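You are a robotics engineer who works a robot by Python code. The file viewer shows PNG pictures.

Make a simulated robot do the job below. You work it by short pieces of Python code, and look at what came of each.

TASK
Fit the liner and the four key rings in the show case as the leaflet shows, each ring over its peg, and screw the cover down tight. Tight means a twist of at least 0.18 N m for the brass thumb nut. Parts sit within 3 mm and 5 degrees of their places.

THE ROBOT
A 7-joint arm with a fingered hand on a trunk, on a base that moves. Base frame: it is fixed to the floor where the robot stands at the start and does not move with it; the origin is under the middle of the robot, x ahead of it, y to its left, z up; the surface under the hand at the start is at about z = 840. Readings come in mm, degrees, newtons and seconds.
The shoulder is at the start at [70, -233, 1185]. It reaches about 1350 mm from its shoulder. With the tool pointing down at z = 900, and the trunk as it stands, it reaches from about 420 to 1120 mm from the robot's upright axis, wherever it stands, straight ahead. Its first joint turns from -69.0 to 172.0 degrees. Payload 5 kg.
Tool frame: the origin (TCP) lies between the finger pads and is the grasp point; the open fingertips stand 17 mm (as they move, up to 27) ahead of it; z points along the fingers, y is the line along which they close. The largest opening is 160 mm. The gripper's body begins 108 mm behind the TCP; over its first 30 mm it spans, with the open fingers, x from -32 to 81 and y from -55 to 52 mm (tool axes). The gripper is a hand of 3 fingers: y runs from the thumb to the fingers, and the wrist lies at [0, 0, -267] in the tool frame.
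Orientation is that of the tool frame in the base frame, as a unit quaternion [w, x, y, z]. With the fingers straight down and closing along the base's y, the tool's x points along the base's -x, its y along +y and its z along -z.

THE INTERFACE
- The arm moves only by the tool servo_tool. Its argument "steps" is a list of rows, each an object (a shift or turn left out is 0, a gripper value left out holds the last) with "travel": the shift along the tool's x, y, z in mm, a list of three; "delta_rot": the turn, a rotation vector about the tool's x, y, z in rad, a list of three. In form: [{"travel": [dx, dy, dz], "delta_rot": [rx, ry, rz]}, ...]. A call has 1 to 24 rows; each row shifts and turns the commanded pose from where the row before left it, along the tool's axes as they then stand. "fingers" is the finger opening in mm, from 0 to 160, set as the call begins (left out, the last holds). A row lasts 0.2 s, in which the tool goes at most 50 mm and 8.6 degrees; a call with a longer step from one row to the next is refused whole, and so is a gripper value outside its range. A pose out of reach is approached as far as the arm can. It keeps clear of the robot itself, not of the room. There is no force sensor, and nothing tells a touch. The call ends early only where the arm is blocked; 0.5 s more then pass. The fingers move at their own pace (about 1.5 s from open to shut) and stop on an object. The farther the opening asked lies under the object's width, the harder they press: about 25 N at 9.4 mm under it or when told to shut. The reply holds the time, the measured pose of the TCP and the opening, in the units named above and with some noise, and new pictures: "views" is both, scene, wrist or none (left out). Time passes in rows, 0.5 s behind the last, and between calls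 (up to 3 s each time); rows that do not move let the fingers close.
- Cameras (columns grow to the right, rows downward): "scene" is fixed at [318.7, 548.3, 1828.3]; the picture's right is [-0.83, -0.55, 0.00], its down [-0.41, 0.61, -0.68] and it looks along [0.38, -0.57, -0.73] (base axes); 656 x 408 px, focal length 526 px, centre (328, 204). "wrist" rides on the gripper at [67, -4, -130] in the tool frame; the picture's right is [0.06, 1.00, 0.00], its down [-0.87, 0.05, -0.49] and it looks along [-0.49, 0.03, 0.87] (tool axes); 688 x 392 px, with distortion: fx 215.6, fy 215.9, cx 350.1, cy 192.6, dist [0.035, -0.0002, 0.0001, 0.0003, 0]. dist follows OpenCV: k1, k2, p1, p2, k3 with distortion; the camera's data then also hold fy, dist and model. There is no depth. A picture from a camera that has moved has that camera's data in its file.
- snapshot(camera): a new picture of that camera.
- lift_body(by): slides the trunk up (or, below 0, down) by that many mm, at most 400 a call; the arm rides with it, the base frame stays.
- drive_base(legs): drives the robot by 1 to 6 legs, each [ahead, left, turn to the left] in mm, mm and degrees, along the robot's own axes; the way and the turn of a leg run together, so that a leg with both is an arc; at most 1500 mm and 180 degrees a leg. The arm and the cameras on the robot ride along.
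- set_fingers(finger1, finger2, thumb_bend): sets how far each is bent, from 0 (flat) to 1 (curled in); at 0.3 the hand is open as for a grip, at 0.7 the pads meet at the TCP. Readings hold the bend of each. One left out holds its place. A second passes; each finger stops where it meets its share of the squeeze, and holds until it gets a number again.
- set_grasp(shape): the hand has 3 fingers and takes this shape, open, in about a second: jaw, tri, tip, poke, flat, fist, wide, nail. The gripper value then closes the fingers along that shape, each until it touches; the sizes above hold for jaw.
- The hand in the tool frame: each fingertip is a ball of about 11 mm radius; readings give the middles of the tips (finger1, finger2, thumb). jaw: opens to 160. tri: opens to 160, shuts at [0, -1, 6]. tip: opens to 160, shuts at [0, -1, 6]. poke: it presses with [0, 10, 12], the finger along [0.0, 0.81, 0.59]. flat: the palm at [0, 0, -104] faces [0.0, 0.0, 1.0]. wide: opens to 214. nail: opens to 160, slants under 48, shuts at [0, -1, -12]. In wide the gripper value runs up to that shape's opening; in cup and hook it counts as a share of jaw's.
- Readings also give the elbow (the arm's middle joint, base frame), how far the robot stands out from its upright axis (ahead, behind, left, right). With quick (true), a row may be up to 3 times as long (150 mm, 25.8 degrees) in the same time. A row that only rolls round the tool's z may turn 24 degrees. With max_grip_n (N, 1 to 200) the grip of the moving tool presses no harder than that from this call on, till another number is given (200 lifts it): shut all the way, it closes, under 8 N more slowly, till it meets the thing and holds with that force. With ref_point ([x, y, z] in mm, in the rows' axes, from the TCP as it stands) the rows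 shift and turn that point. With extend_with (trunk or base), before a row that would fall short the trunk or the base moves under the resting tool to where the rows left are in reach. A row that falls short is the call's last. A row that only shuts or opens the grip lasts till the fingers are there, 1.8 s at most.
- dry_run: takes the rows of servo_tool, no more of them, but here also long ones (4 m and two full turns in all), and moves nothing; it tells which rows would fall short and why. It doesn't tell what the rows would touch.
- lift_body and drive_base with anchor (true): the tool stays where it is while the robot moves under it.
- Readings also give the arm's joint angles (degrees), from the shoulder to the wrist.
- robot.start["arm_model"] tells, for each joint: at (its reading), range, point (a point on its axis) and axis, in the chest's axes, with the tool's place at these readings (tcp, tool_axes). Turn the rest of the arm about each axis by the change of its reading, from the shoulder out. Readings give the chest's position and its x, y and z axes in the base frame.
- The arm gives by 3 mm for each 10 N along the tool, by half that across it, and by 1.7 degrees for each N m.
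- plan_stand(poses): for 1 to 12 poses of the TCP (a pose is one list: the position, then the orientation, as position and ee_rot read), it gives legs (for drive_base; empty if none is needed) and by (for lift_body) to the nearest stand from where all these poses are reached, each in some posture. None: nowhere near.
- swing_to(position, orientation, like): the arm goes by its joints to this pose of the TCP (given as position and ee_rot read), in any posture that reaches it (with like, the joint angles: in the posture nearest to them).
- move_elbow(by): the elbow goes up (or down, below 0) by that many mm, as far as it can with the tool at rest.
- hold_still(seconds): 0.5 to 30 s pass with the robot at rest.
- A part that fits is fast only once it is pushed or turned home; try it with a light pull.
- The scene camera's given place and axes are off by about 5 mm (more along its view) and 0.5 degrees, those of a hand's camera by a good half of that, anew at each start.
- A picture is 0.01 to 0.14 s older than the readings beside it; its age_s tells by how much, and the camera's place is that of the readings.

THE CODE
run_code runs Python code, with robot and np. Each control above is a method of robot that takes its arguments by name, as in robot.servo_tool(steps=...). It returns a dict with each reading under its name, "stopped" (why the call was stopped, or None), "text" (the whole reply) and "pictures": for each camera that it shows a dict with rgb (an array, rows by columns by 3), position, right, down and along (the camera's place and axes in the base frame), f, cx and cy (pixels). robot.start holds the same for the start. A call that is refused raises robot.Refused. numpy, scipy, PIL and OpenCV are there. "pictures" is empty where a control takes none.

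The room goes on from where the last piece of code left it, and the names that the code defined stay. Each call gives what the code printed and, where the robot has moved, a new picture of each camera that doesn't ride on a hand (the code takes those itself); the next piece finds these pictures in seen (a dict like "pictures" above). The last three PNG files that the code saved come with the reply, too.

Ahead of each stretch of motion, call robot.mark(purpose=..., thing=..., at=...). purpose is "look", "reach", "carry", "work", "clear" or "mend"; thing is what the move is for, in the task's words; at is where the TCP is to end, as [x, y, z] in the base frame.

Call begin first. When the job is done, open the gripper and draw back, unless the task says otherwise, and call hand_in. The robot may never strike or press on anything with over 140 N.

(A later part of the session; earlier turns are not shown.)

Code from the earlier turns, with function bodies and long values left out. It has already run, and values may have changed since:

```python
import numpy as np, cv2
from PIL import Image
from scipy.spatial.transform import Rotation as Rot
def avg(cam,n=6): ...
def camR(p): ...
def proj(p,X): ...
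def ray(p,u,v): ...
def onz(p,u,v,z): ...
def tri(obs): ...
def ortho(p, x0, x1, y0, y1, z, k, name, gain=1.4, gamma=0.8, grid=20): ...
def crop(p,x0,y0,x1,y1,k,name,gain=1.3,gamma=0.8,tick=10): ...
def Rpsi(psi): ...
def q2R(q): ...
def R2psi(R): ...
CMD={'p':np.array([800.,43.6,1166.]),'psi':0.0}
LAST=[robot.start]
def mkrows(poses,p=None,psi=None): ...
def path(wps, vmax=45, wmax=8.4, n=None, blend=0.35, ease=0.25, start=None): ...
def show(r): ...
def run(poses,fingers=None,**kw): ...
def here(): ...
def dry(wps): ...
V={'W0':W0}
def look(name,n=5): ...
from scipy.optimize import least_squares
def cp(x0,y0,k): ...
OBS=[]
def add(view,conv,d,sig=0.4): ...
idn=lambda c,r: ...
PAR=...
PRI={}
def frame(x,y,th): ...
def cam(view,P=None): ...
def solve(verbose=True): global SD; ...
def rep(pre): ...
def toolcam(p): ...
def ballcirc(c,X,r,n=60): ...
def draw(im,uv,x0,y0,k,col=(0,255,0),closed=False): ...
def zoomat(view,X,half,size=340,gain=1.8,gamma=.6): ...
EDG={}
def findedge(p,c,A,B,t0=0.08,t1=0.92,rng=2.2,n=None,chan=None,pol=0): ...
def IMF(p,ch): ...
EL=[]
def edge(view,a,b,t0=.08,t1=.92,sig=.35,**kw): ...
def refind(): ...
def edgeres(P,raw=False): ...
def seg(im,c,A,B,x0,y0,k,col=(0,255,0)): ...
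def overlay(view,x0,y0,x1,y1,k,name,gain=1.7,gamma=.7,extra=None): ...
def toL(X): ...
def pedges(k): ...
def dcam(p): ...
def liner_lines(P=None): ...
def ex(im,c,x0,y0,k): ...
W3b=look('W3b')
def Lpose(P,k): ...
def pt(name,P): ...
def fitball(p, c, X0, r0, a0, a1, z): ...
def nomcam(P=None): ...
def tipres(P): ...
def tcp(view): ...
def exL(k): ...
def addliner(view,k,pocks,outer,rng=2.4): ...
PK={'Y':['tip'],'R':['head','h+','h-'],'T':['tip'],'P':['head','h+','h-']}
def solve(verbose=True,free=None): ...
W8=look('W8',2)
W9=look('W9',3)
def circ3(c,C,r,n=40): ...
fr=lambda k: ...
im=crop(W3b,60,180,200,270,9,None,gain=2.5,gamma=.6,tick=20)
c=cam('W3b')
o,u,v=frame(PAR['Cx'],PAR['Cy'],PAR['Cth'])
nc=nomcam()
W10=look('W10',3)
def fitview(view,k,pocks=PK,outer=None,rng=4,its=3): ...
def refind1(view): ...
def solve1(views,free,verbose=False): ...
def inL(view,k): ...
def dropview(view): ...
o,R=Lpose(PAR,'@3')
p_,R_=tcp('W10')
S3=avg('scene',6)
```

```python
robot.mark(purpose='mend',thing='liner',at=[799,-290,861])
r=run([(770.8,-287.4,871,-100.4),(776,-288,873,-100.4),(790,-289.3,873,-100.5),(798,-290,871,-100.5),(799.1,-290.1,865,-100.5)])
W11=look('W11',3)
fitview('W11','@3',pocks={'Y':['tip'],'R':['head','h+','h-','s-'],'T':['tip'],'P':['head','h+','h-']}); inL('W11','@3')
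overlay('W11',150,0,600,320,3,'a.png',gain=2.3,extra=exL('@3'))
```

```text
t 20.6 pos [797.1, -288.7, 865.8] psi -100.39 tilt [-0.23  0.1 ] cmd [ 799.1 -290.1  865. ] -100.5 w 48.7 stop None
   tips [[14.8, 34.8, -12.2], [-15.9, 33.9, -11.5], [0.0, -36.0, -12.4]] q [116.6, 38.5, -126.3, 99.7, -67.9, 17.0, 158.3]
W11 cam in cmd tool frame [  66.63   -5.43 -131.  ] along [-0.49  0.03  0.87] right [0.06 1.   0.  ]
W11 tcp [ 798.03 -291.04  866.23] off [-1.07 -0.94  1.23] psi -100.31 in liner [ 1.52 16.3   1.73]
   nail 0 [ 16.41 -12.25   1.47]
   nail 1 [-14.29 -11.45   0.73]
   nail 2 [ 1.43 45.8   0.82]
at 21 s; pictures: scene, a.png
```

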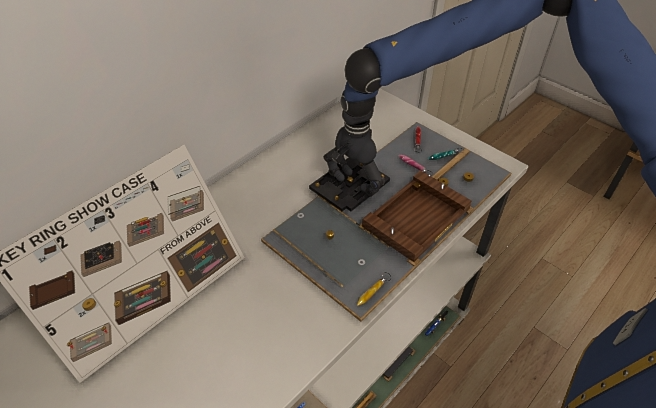

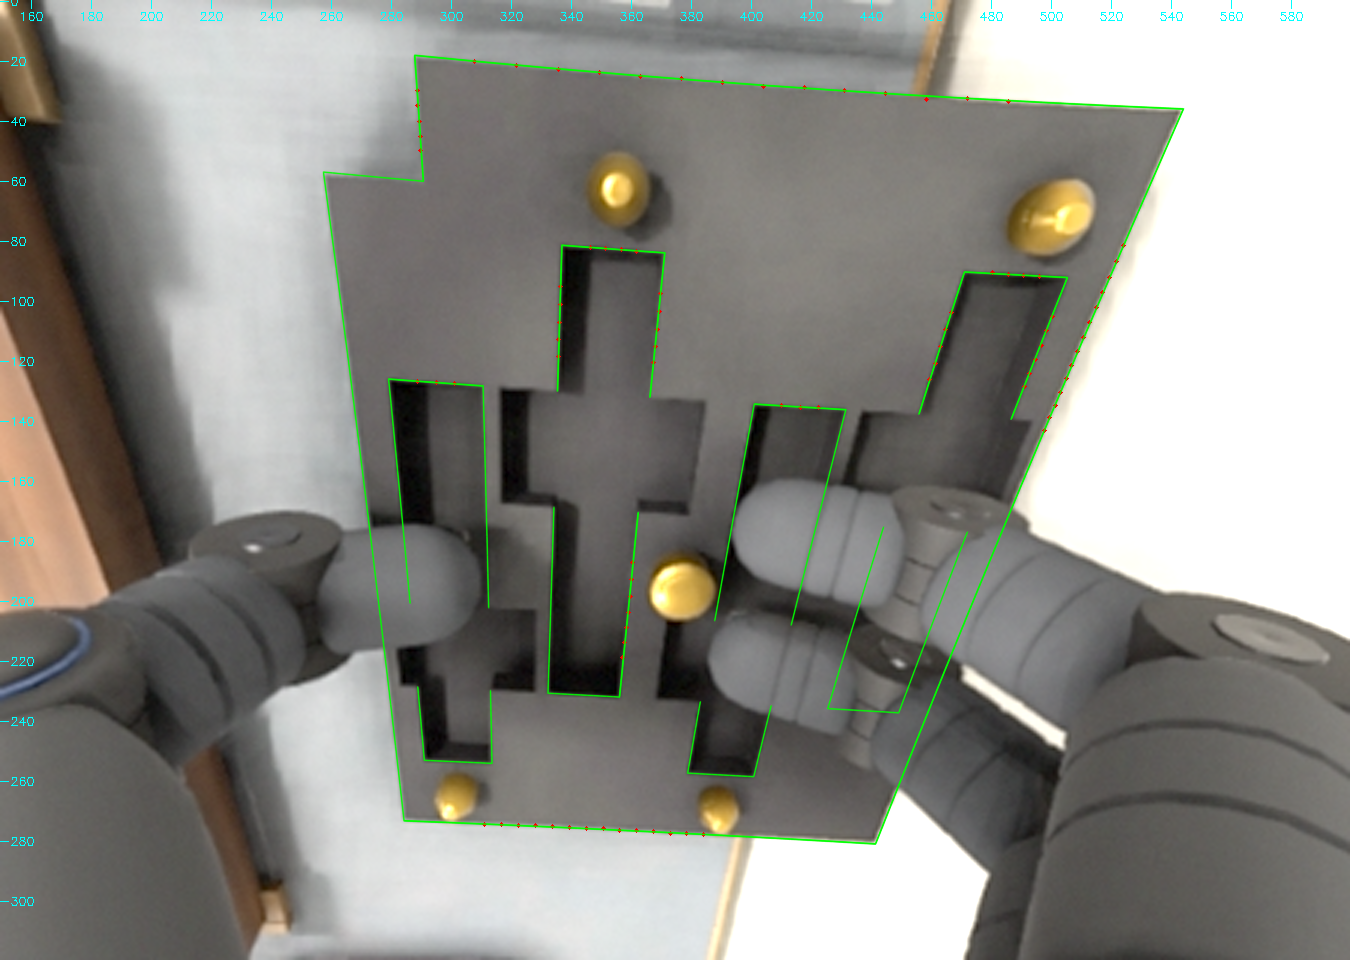

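```python
robot.mark(purpose='reach',thing='liner',at=[799,-290,861])
r=run([(799.9,-289.0,863,-100.5),(799.9,-289.0,860.6,-100.5)])
W12=look('W12',2)
PK2={'Y':['tip'],'R':['head','h+','h-','s-'],'T':['tip'],'P':['head','h+','h-']}
fitview('W12','@3',pocks=PK2); inL('W12','@3')
r=run([here()],fingers=0,max_grip_n=18)
W13=look('W13',2)
a=crop(W12,250,140,450,260,4,None,gain=2.5,gamma=.7,tick=20); b=crop(W13,250,140,450,260,4,None,gain=2.5,gamma=.7,tick=20)
Image.fromarray(np.hstack([a,b])).save('a.png')
```

```text
t 21.5 pos [798.5, -287.6, 861.7] psi -100.39 tilt [-0.15  0.18] cmd [ 799.9 -289.   860.6] -100.5 w 48.7 stop None
   tips [[14.8, 34.8, -12.2], [-15.9, 33.9, -11.5], [0.0, -36.0, -12.4]] q [115.7, 38.6, -125.5, 99.5, -68.3, 16.4, 158.2]
W12 cam in cmd tool frame [  66.98   -5.19 -131.  ] along [-0.49  0.03  0.87] right [0.06 1.   0.  ]
W12 tcp [ 799.36 -289.46  863.12] off [-0.54 -0.46  2.52] psi -100.32 in liner [ 3.33 15.27 -1.37]
   nail 0 [ 18.22 -13.28  -1.59]
   nail 1 [-12.48 -12.47  -2.31]
   nail 2 [ 3.24 44.78 -2.35]
t 22.8 pos [798.4, -287.1, 862.0] psi -100.39 tilt [-0.31  0.19] cmd [ 799.9 -289.   860.6] -100.5 w 41.8 stop None
   tips [[15.2, 31.8, -11.4], [-15.1, 32.1, -11.0], [1.0, -32.9, -13.0]] q [115.7, 38.5, -125.4, 99.3, -68.4, 16.6, 158.1]
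W13 cam in cmd tool frame [  67.63   -6.03 -133.3 ] along [-0.49  0.03  0.87] right [0.07 1.   0.01]
at 23 s; pictures: scene, a.png
```

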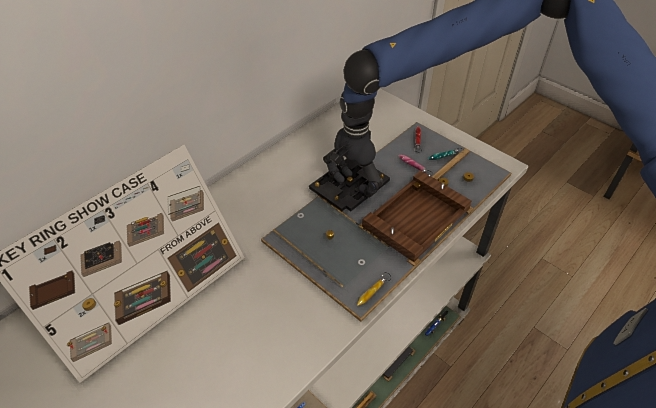

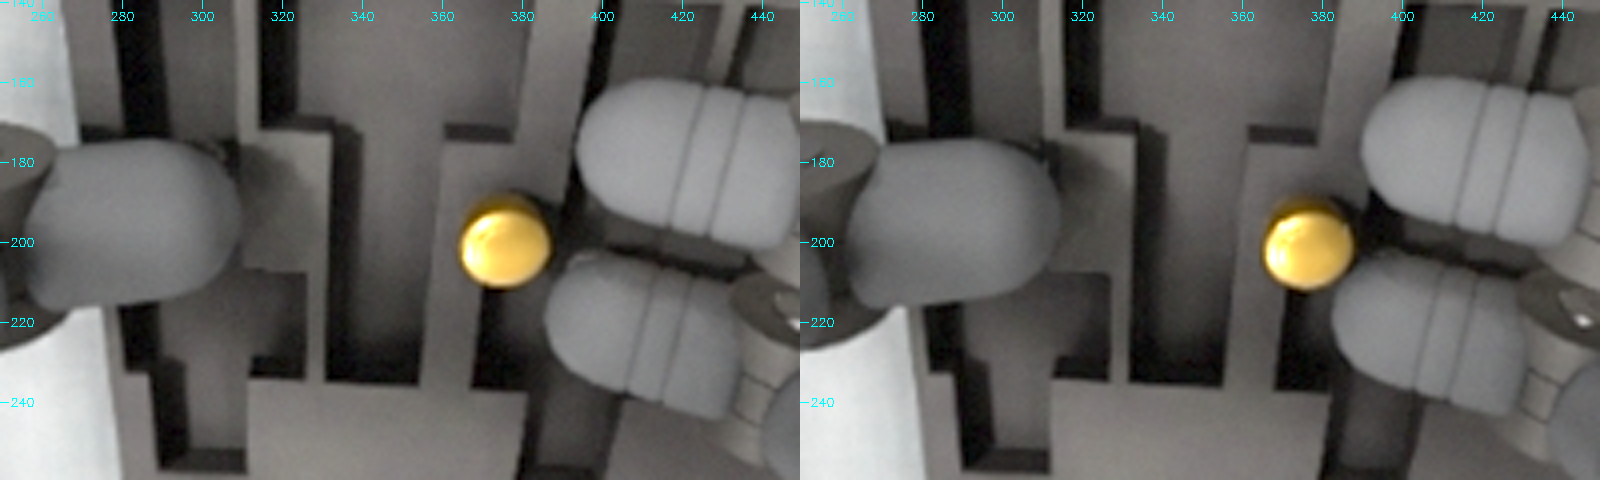

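```python
robot.mark(purpose='carry',thing='liner',at=[628,-292,872])
h=here()
r=run([h+[0,0,3,0],h+[0,0,8,0],h+[0,0,14,0]])
W14=look('W14',3)
a=crop(W13,200,0,580,320,2,None,gain=2,gamma=.7,tick=20); b=crop(W14,200,0,580,320,2,None,gain=2,gamma=.7,tick=20)
Image.fromarray(np.hstack([a,b])).save('a.png')
```

```text
t 23.9 pos [797.9, -287.6, 874.1] psi -100.30 tilt [-0.06  0.25] cmd [ 799.9 -289.   874.6] -100.5 w 20.3 stop None
   tips [[15.1, 20.6, -12.4], [-15.5, 20.0, -12.6], [-0.3, -21.5, -13.0]] q [116.4, 38.7, -125.0, 99.4, -69.2, 17.0, 157.9]
W14 cam in cmd tool frame [  66.83   -5.98 -130.4 ] along [-0.49  0.03  0.87] right [0.06 1.   0.  ]
at 25 s; pictures: scene, a.png
```

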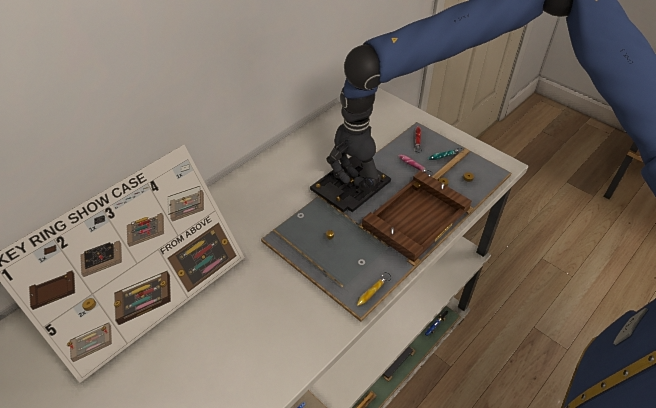

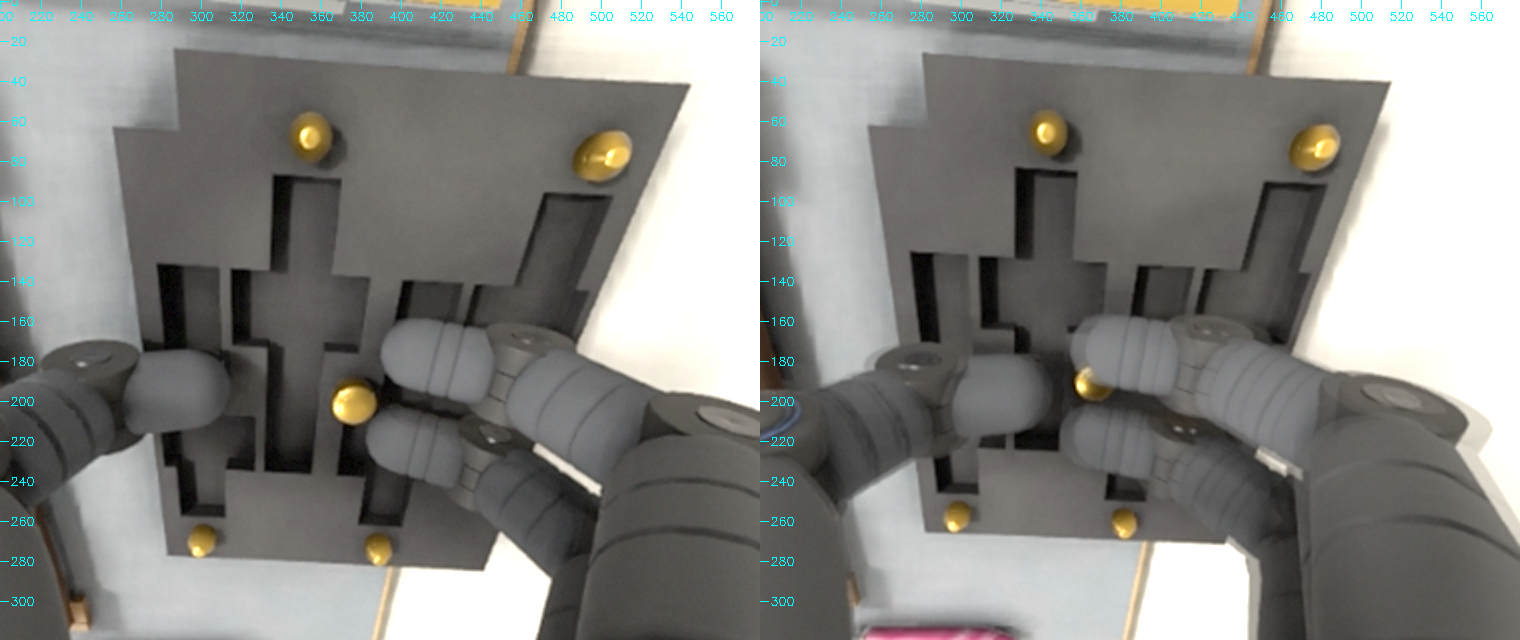

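```python
robot.mark(purpose='mend',thing='liner',at=[811,-295,871])
r=run([(801,-290,886,-100.5),(806,-292.5,900,-100.5),(811,-295,905,-100.5)],fingers=100)
r=robot.set_grasp(shape='jaw'); LAST.append(r); show(r)
W15=look('W15',3)
PAR.update({'Lx@4':811.5,'Ly@4':-295.,'Lth@4':169.5,'Lz@4':863.5})
crop(W15,170,0,550,290,4,'a.png',gain=2,gamma=.7,tick=20)
overlay('W15',0,0,688,392,2,'b.png',extra=exL('@4'))
```

```text
t 25.6 pos [810.3, -293.1, 906.1] psi -100.46 tilt [-0.22  0.26] cmd [ 811. -295.  905.] -100.5 w 97.8 stop None
   tips [[14.8, 60.0, 5.9], [-15.4, 59.2, 6.2], [-0.2, -62.2, 4.4]] q [118.0, 38.4, -124.2, 97.4, -71.4, 19.2, 156.0]
t 26.5 pos [810.1, -292.9, 906.1] psi -100.46 tilt [-0.07  0.09] cmd [ 811. -295.  905.] -100.5 w 159.6 stop None
   tips [[14.3, 90.2, 7.9], [-15.1, 91.4, 5.8], [0.0, -91.1, 4.8]] q [118.0, 38.4, -124.2, 97.4, -71.4, 19.2, 156.0]
W15 cam in cmd tool frame [  66.63   -5.43 -131.5 ] along [-0.49  0.03  0.87] right [0.06 1.   0.  ]
at 27 s; pictures: scene, a.png, b.png
```

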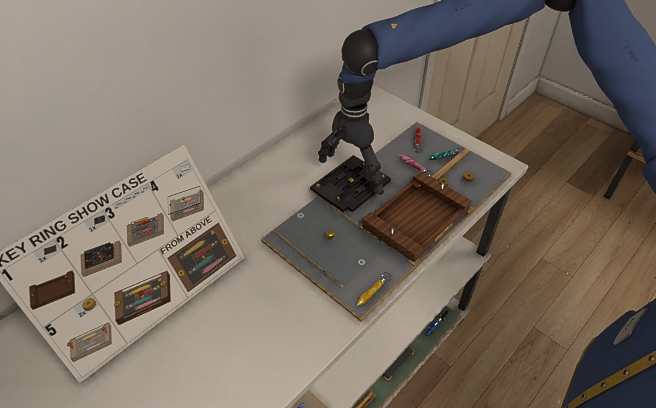

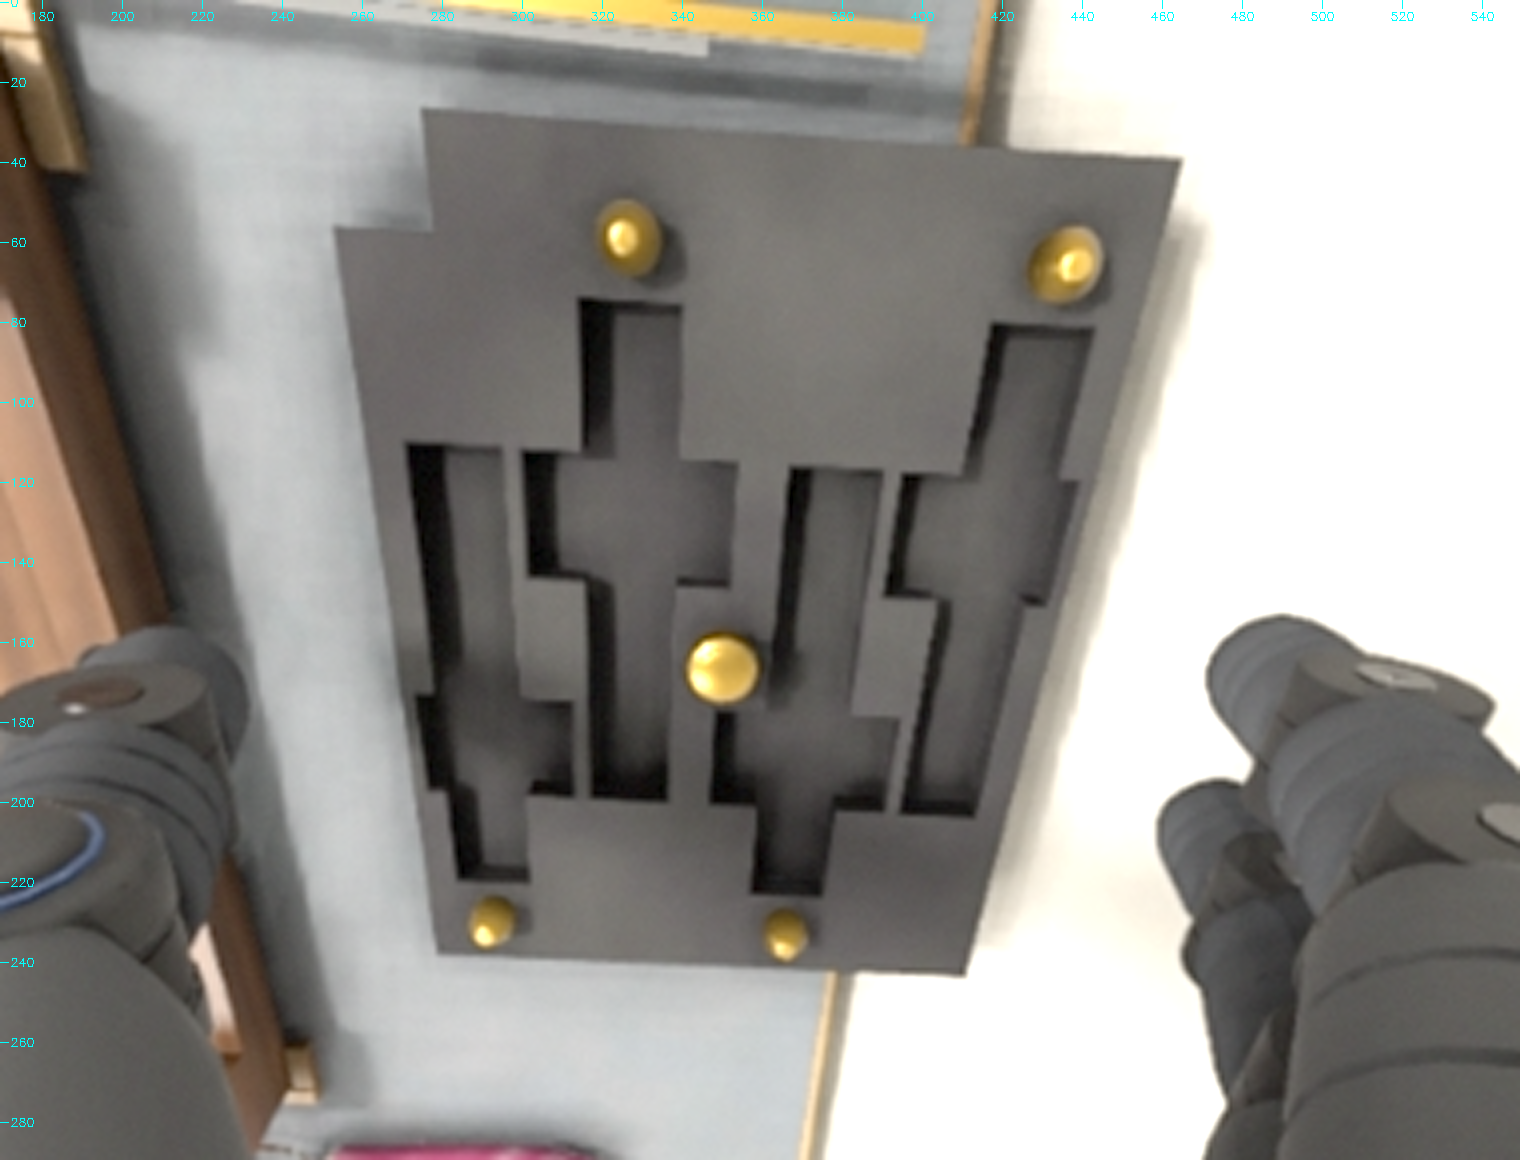

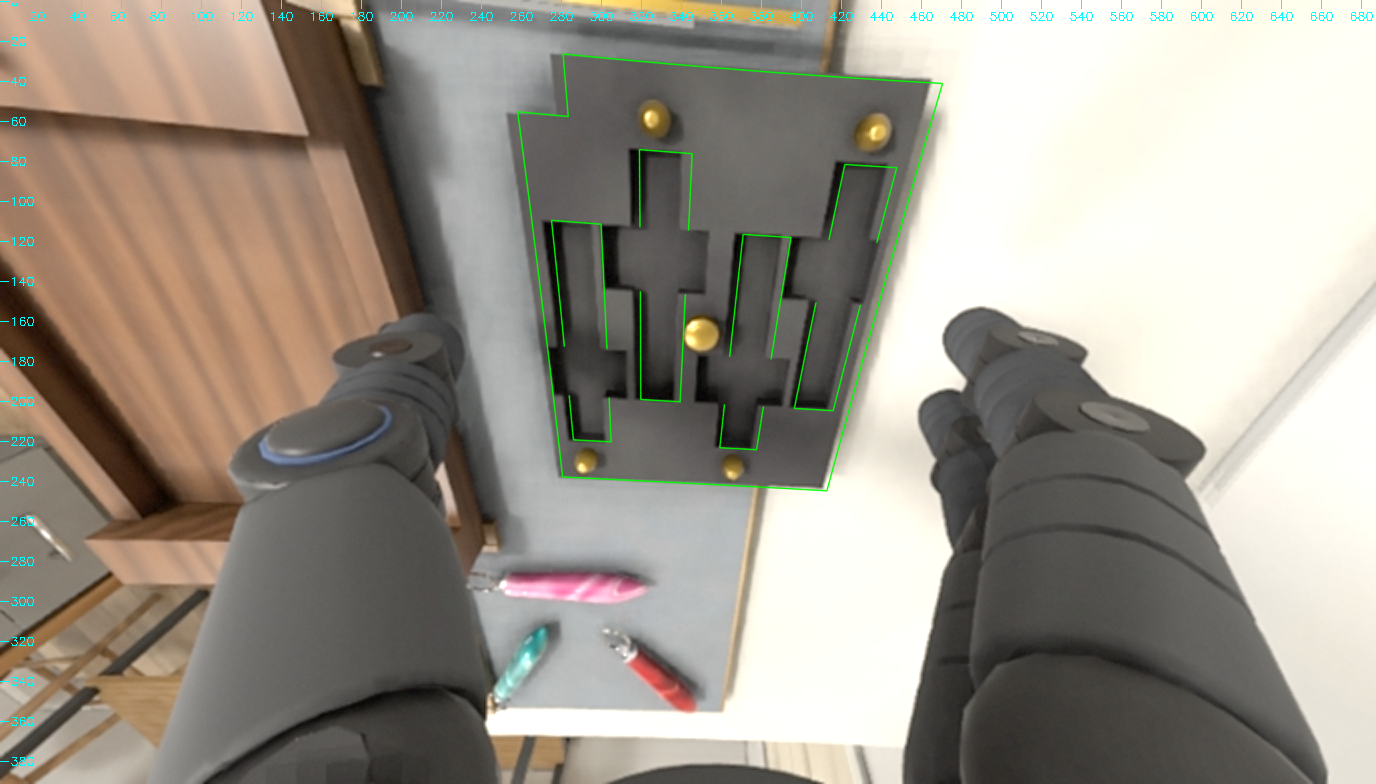

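```python
PAR.update({'Lx@4':807.8,'Ly@4':-294.,'Lth@4':169.6,'Lz@4':863.5})
ALLP={'Y':['tip','s+','head','h+'],'R':['head','h+','h-','tip','s+'],'T':['tip','head','h+','s+'],'P':['head','h+','h-','tip','s+']}
addliner('W15','@4',ALLP,[('L_n1','L_FL',.05,.9),('L_n1','L_ni',.2,.8),('L_n2','L_NR',.05,.9),('L_FL','L_FR',.05,.95),('L_FR','L_NR',.25,.95)],rng=3)
for a,b,t0,t1 in[('C_-i+o_r','C_+i+o_r',.08,.35),('C_-i+i_r','C_+i+i_r',.08,.35),('C_-i+o_b','C_-o+o_b',.15,.85),('C_-i-o_b','C_-i+o_b',.5,.95),('C_+i-o_b','C_+i+o_b',.03,.4),('C_+o-o_b','C_+o+o_b',.03,.4),('C_+i-o_b','C_+o-o_b',.15,.85),('C_-i-i_r','C_+i-i_r',.6,.95),('C_-i-o_r','C_+i-o_r',.7,.92)]: edge('W15',a,b,t0,t1,rng=3)
for it in range(3): refind1('W15'); solve1('W15',lambda k:k.endswith('@4') or k.startswith('W15'),True)
print({k:round(float(PAR[k]),2) for k in PAR if k.endswith('@4') or k.startswith('W15')}); inL('W15','@4')
overlay('W15',0,0,500,310,3,'a.png')
```

```text
cost 23.1 n 228
cost 9.7 n 227
cost 14.0 n 228
{'Lx@4': 809.23, 'Ly@4': -294.61, 'Lth@4': 169.98, 'Lz@4': 863.39, 'W15_0': 0.5, 'W15_1': 0.03, 'W15_2': 0.64, 'W15_3': 0.03, 'W15_4': -0.01, 'W15_5': -0.07}
W15 tcp [ 809.93 -295.11  905.76] off [-1.07 -0.11  0.76] psi -100.35 in liner [-0.37 -0.77 42.37]
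   nail 0 [ 13.5  -84.81  21.93]
   nail 1 [-15.91 -85.84  23.94]
   nail 2 [ 0.18 83.87 24.36]
at 27 s; pictures: a.png
```

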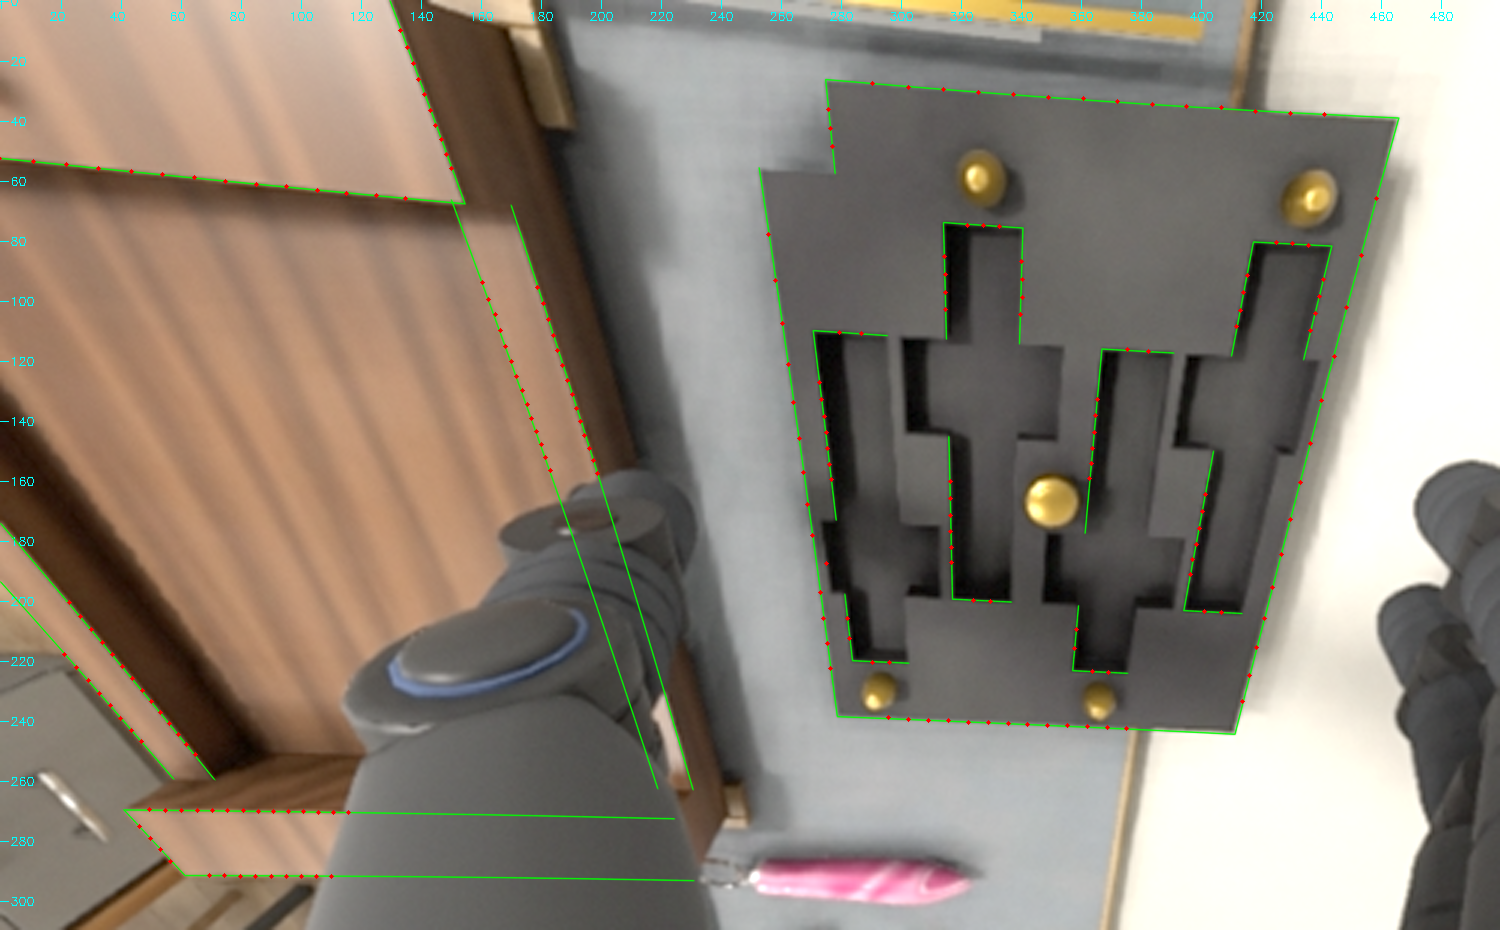

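```python
robot.mark(purpose='reach',thing='liner',at=[809,-295,871])
x,y=810.2,-294.8
r=run([(x,y,897,-100.2),(x,y,885,-100.2),(x,y,874,-100.2),(x,y,869.2,-100.2)],fingers=146)
W16=look('W16',2)
fitview('W16','@4',pocks=ALLP,outer=[('L_n1','L_FL',.05,.9),('L_n1','L_ni',.2,.8),('L_FR','L_NR',.25,.95)]); inL('W16','@4')
r=run([here()],fingers=110,max_grip_n=22)
W17=look('W17',2)
a=crop(W16,170,0,570,310,2,None,gain=2,gamma=.7,tick=20); b=crop(W17,170,0,570,310,2,None,gain=2,gamma=.7,tick=20)
Image.fromarray(np.hstack([a,b])).save('a.png')
```

```text
t 27.8 pos [809.1, -292.9, 870.5] psi -100.46 tilt [-0.15  0.18] cmd [ 810.2 -294.8  869.2] -100.2 w 145.4 stop None
   tips [[14.6, 81.8, 6.9], [-14.8, 80.6, 7.6], [-0.5, -82.1, 5.9]] q [115.8, 38.4, -125.1, 97.6, -69.1, 17.2, 156.6]
W16 cam in cmd tool frame [  66.35   -3.4  -130.5 ] along [-0.49  0.03  0.87] right [0.06 1.   0.  ]
W16 tcp [ 809.54 -295.    869.92] off [-0.66 -0.2   0.72] psi -100.36 in liner [-0.33 -0.37  6.54]
   nail 0 [ 13.85 -75.96 -13.12]
   nail 1 [-15.54 -74.58 -13.87]
   nail 2 [ -0.34  75.33 -12.38]
t 28.8 pos [809.1, -292.7, 870.5] psi -100.30 tilt [-0.38  0.28] cmd [ 810.2 -294.8  869.2] -100.2 w 130.4 stop None
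   tips [[15.0, 74.1, 6.3], [-15.3, 74.0, 7.9], [0.2, -75.5, 5.9]] q [115.7, 38.4, -125.1, 97.4, -69.2, 17.5, 156.4]
W17 cam in cmd tool frame [  67.09   -4.35 -131.6 ] along [-0.49  0.02  0.87] right [0.06 1.   0.01]
at 29 s; pictures: scene, a.png
```

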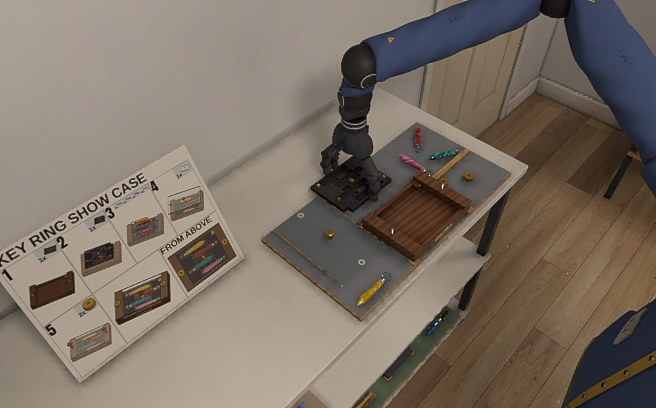

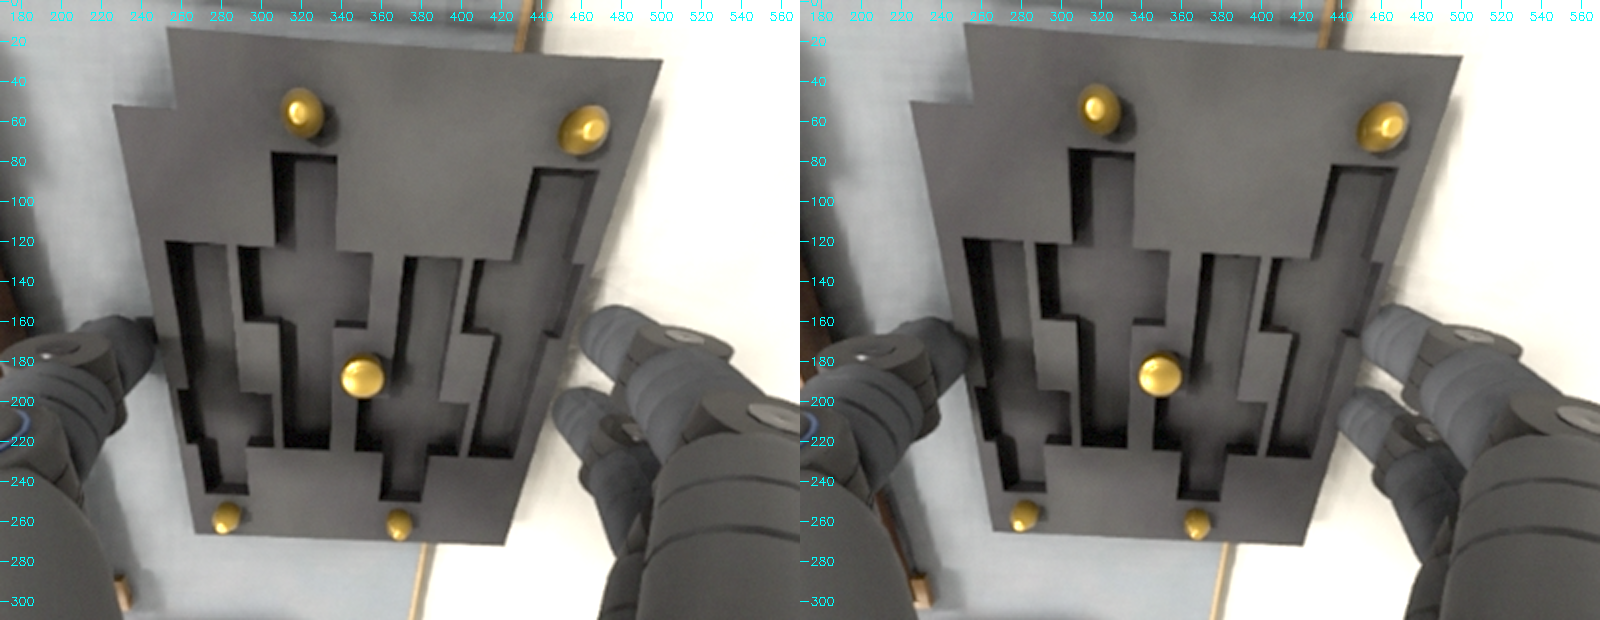

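```python
robot.mark(purpose='carry',thing='liner',at=[614,-287,882])
h=here()
r=run([h+[0,0,3,0],h+[0,0,9,0],h+[0,0,17,0]])
W18=look('W18',3)
a=crop(W17,170,0,570,310,2,None,gain=2,gamma=.7,tick=20); b=crop(W18,170,0,570,310,2,None,gain=2,gamma=.7,tick=20)
Image.fromarray(np.hstack([a,b])).save('a.png')
```

```text
t 29.9 pos [806.3, -293.0, 886.8] psi -100.30 tilt [-0.06  0.25] cmd [ 810.2 -294.8  886.2] -100.2 w 129.2 stop None
   tips [[15.0, 74.1, 6.3], [-15.3, 74.0, 7.9], [0.2, -75.5, 5.9]] q [116.8, 38.7, -124.4, 97.9, -70.4, 17.9, 156.5]
W18 cam in cmd tool frame [  65.82   -5.75 -131.2 ] along [-0.49  0.03  0.87] right [ 0.06  1.   -0.  ]
at 30 s; pictures: scene, a.png
```

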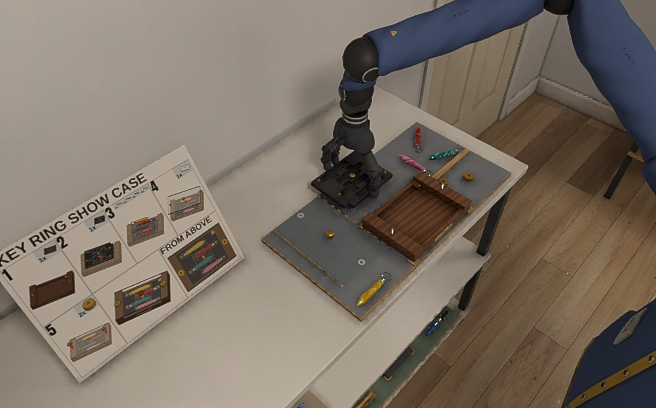

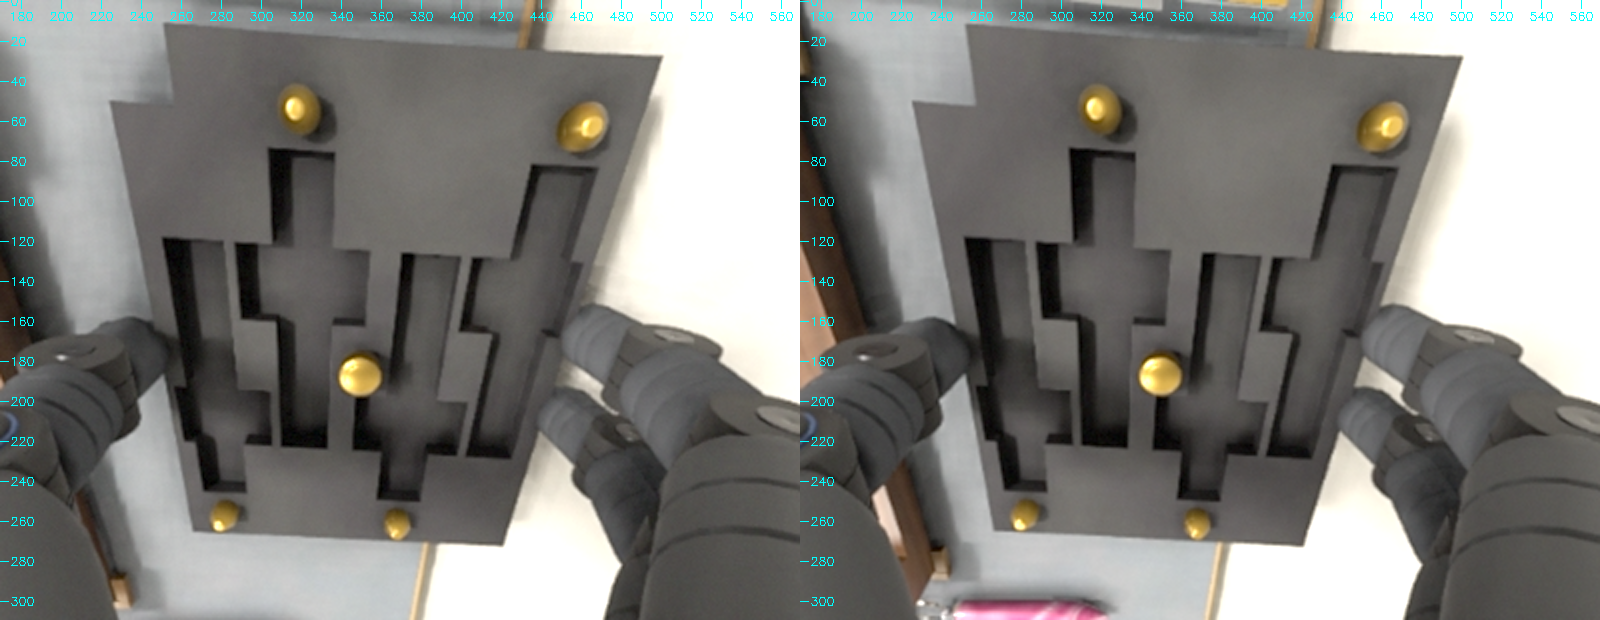

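```python
def setL(k,o,R):
    th=np.degrees(np.arctan2(R[1,1],R[0,1])); _,u,v=frame(0,0,th); rv=np.degrees(Rot.from_matrix(np.array([u,v,[0,0,1]])@R).as_rotvec())
    PAR.update({'Lx'+k:o[0],'Ly'+k:o[1],'Lz'+k:o[2],'Lth'+k:th,'Lta'+k:-rv[1]+1e-6,'Ltb'+k:rv[0]+1e-6})
def inhand(view,k):
    p_,R_=tcp(view); o,R=Lpose(PAR,k); return R_.T@(o-p_),R_.T@R
HL=inhand('W16','@4'); p_,R_=tcp('W18'); setL('@5',p_+R_@(HL[0]+[0.8,-0.8,0.3]),R_@HL[1])
OUT=[('L_n1','L_FL',.05,.9),('L_n1','L_ni',.2,.8),('L_FR','L_NR',.15,.95),('L_n2','L_NR',.03,.3),('L_FL','L_FR',.03,.35)]
addliner('W18','@5',ALLP,OUT,rng=3)
for it in range(3): refind1('W18'); solve1('W18',lambda k:k.endswith('@5'),True)
HL=inhand('W18','@5'); print(HL[0]); print(np.degrees(Rot.from_matrix(HL[1]@np.diag([1,-1,-1.])).as_rotvec()))
cx,cy=PAR['Cx'],PAR['Cy']; psiC=PAR['Cth']+90
t=np.array([cx,cy,0])-Rpsi(psiC)@[HL[0][0],HL[0][1],0]; print(t,psiC)
ps=path([(800,-294,950,-88),(t[0]+5,t[1],950,70),(t[0],t[1],912,psiC)],blend=.3,vmax=30)
print(len(ps)); print(ps)
```

```text
cost 18.9 n 136
cost 14.6 n 135
cost 14.8 n 135
[ 1.02 -1.02  6.86]
[-1.09 -0.29 -0.27]
[ 613.   -285.85    0.  ] 80.06804049465683
24
[[ 807.93 -294.62  900.38  -97.49]
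 [ 803.4  -294.27  928.73  -92.07]
 [ 795.22 -293.83  941.53  -84.29]
 [ 786.19 -293.41  945.51  -76.25]
 [ 777.07 -292.99  947.7   -68.21]
 [ 767.88 -292.57  948.97  -60.17]
 [ 758.66 -292.15  949.67  -52.13]
 [ 749.42 -291.74  949.97  -44.09]
 [ 740.16 -291.32  950.    -36.05]
 [ 730.9  -290.91  950.    -28.01]
 [ 721.64 -290.49  950.    -19.97]
 [ 712.37 -290.08  950.    -11.93]
 [ 703.11 -289.66  950.     -3.89]
 [ 693.85 -289.25  950.      4.15]
 [ 684.59 -288.83  950.     12.19]
 [ 675.33 -288.42  950.     20.23]
 [ 666.08 -288.    949.95   28.27]
 [ 656.85 -287.59  949.72   36.31]
 [ 647.68 -287.18  949.22   44.35]
 [ 638.57 -286.78  948.33   52.39]
 [ 629.58 -286.39  946.78   60.43]
 [ 620.85 -286.01  943.73   68.47]
 [ 614.87 -285.85  926.23   76.3 ]
 [ 613.   -285.85  912.     80.07]]
at 30 s; pictures: none, as the robot has not moved
```

```python
CMD['tilt']=np.zeros(2)
def Rpose(q): return Rpsi(q[3])@Rot.from_rotvec(np.radians([q[4],q[5],0])).as_matrix()
def here(): return np.r_[CMD['p'],CMD['psi'],CMD['tilt']]
def six(w,prev=None):
    w=np.array(w,float); prev=here() if prev is None else prev
    return np.r_[w,prev[len(w):]]
def mkrows(poses):
    a=here(); rows=[]
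    for q in poses:
        q=six(q,a); Ra=Rpose(a)
        rows.append({'travel':[float(x) for x in Ra.T@(q[:3]-a[:3])],'delta_rot':[float(x) for x in Rot.from_matrix(Ra.T@Rpose(q)).as_rotvec()]}); a=q
    return rows
def path(wps,vmax=45,wmax=8.3,n=None,blend=0.35,ease=True,start=None):
    P=[here() if start is None else six(start)]
    for w in wps: P.append(six(w,P[-1]))
    pts=[P[0]]
    for i in range(1,len(P)-1):
        a=P[i]+(P[i-1]-P[i])*blend; b=P[i]+(P[i+1]-P[i])*blend
        pts+=list(np.linspace(pts[-1],a,30)[1:])
        pts+=[(1-t)**2*a+2*t*(1-t)*P[i]+t*t*b for t in np.linspace(0,1,30)[1:]]
    pts+=list(np.linspace(pts[-1],P[-1],30)[1:]); pts=np.array(pts)
    d=np.diff(pts,axis=0); c=np.maximum(np.linalg.norm(d[:,:3],axis=1)/vmax,np.linalg.norm(d[:,3:],axis=1)/wmax)+1e-9
    s=np.r_[0,np.cumsum(c)]; L=s[-1]; m=max(1,int(np.ceil(L)))
    while True:
        w=np.ones(m)
        if m>=3 and ease: w[0]=w[-1]=0.5
        if w.sum()>=L and (n is None or m>=n): break
        m+=1
    ss=np.cumsum(w)/w.sum()*L
    return np.stack([np.interp(ss,s,pts[:,j]) for j in range(6)],1)
def run(poses,fingers=None,**kw):
    P=[];a=here()
    for q in poses: a=six(q,a); P.append(a)
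    for i in range(0,len(P),24):
        ch=P[i:i+24]; a=dict(kw)
        if fingers is not None and i==0: a['fingers']=float(fingers)
        r=robot.servo_tool(steps=mkrows(ch),**a)
        CMD['p']=ch[-1][:3].copy(); CMD['psi']=float(ch[-1][3]); CMD['tilt']=ch[-1][4:].copy(); LAST.append(r)
        if r['stopped']:
            print('STOPPED',r['text']); break
    show(r); return r
def dry(wps):
    ps=[];prev=here()
    for w in wps:
        w=six(w,prev); k=int(np.ceil(abs(w[3]-prev[3])/100+1e-6)); ps+=list(np.linspace(prev,w,k+1)[1:]); prev=w
    r=robot.dry_run(steps=mkrows(ps)); print(r['text'].split('\n')[0]); return r
def look(name,n=3):
    p=avg('wrist',n); p['cmd']=here(); p['read']=LAST[-1]; V[name]=p; return p
ps=path([(800,-294,950,-88),(618,-285.9,950,70,1.0,.3),(613,-285.85,910,80.0-0.27,1.0,.3)],blend=.3,vmax=30,wmax=8.45)
print(len(ps)); print(robot.dry_run(steps=mkrows(ps[:24]))['text'])
r=run(ps)
W19=look('W19',4); V['S4']=avg('scene',6)
p_,R_=tcp('W19'); setL('@6',p_+R_@HL[0],R_@HL[1])
def case_lines():
    L=[]
    for s in'+-':
        L+=[('C_%si-o_b'%s,'C_%si+o_b'%s),('C_%so-o_b'%s,'C_%so+o_b'%s),('C_%si-o_b'%s,'C_%so-o_b'%s),('C_%si+o_b'%s,'C_%so+o_b'%s),('C_-i%si_r'%s,'C_+i%si_r'%s),('C_-i%so_r'%s,'C_+i%so_r'%s),('C_%ss00_b'%s,'C_%ss00_s'%s)]
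    return L
def exC(im,c,x0,y0,k):
    for a,b in case_lines(): seg(im,c,pt(a,PAR),pt(b,PAR),x0,y0,k,(0,160,255))
def both(*fs):
    def f(*a):
        for g in fs: g(*a)
    return f
overlay('W19',170,0,570,320,4,'a.png',gain=2,extra=both(exL('@6'),exC))
```

```text
23
every row is in reach
fingertips at the last pose, as now bent (base frame): [[536.0, -285.0, 904.0], [541.0, -256.0, 903.0], [686.0, -298.0, 907.0]]
t 35.0 pos [611.3, -284.7, 911.0] psi 79.70 tilt [ 0.78 -0.4 ] cmd [ 613.   -285.85  910.  ] 79.73 w 128.7 stop None
   tips [[15.0, 74.1, 6.3], [-15.3, 74.0, 7.9], [0.2, -75.5, 5.9]] q [128.9, 47.2, -129.4, 127.3, -68.0, 13.7, -5.6]
at 35 s; pictures: scene, a.png
```

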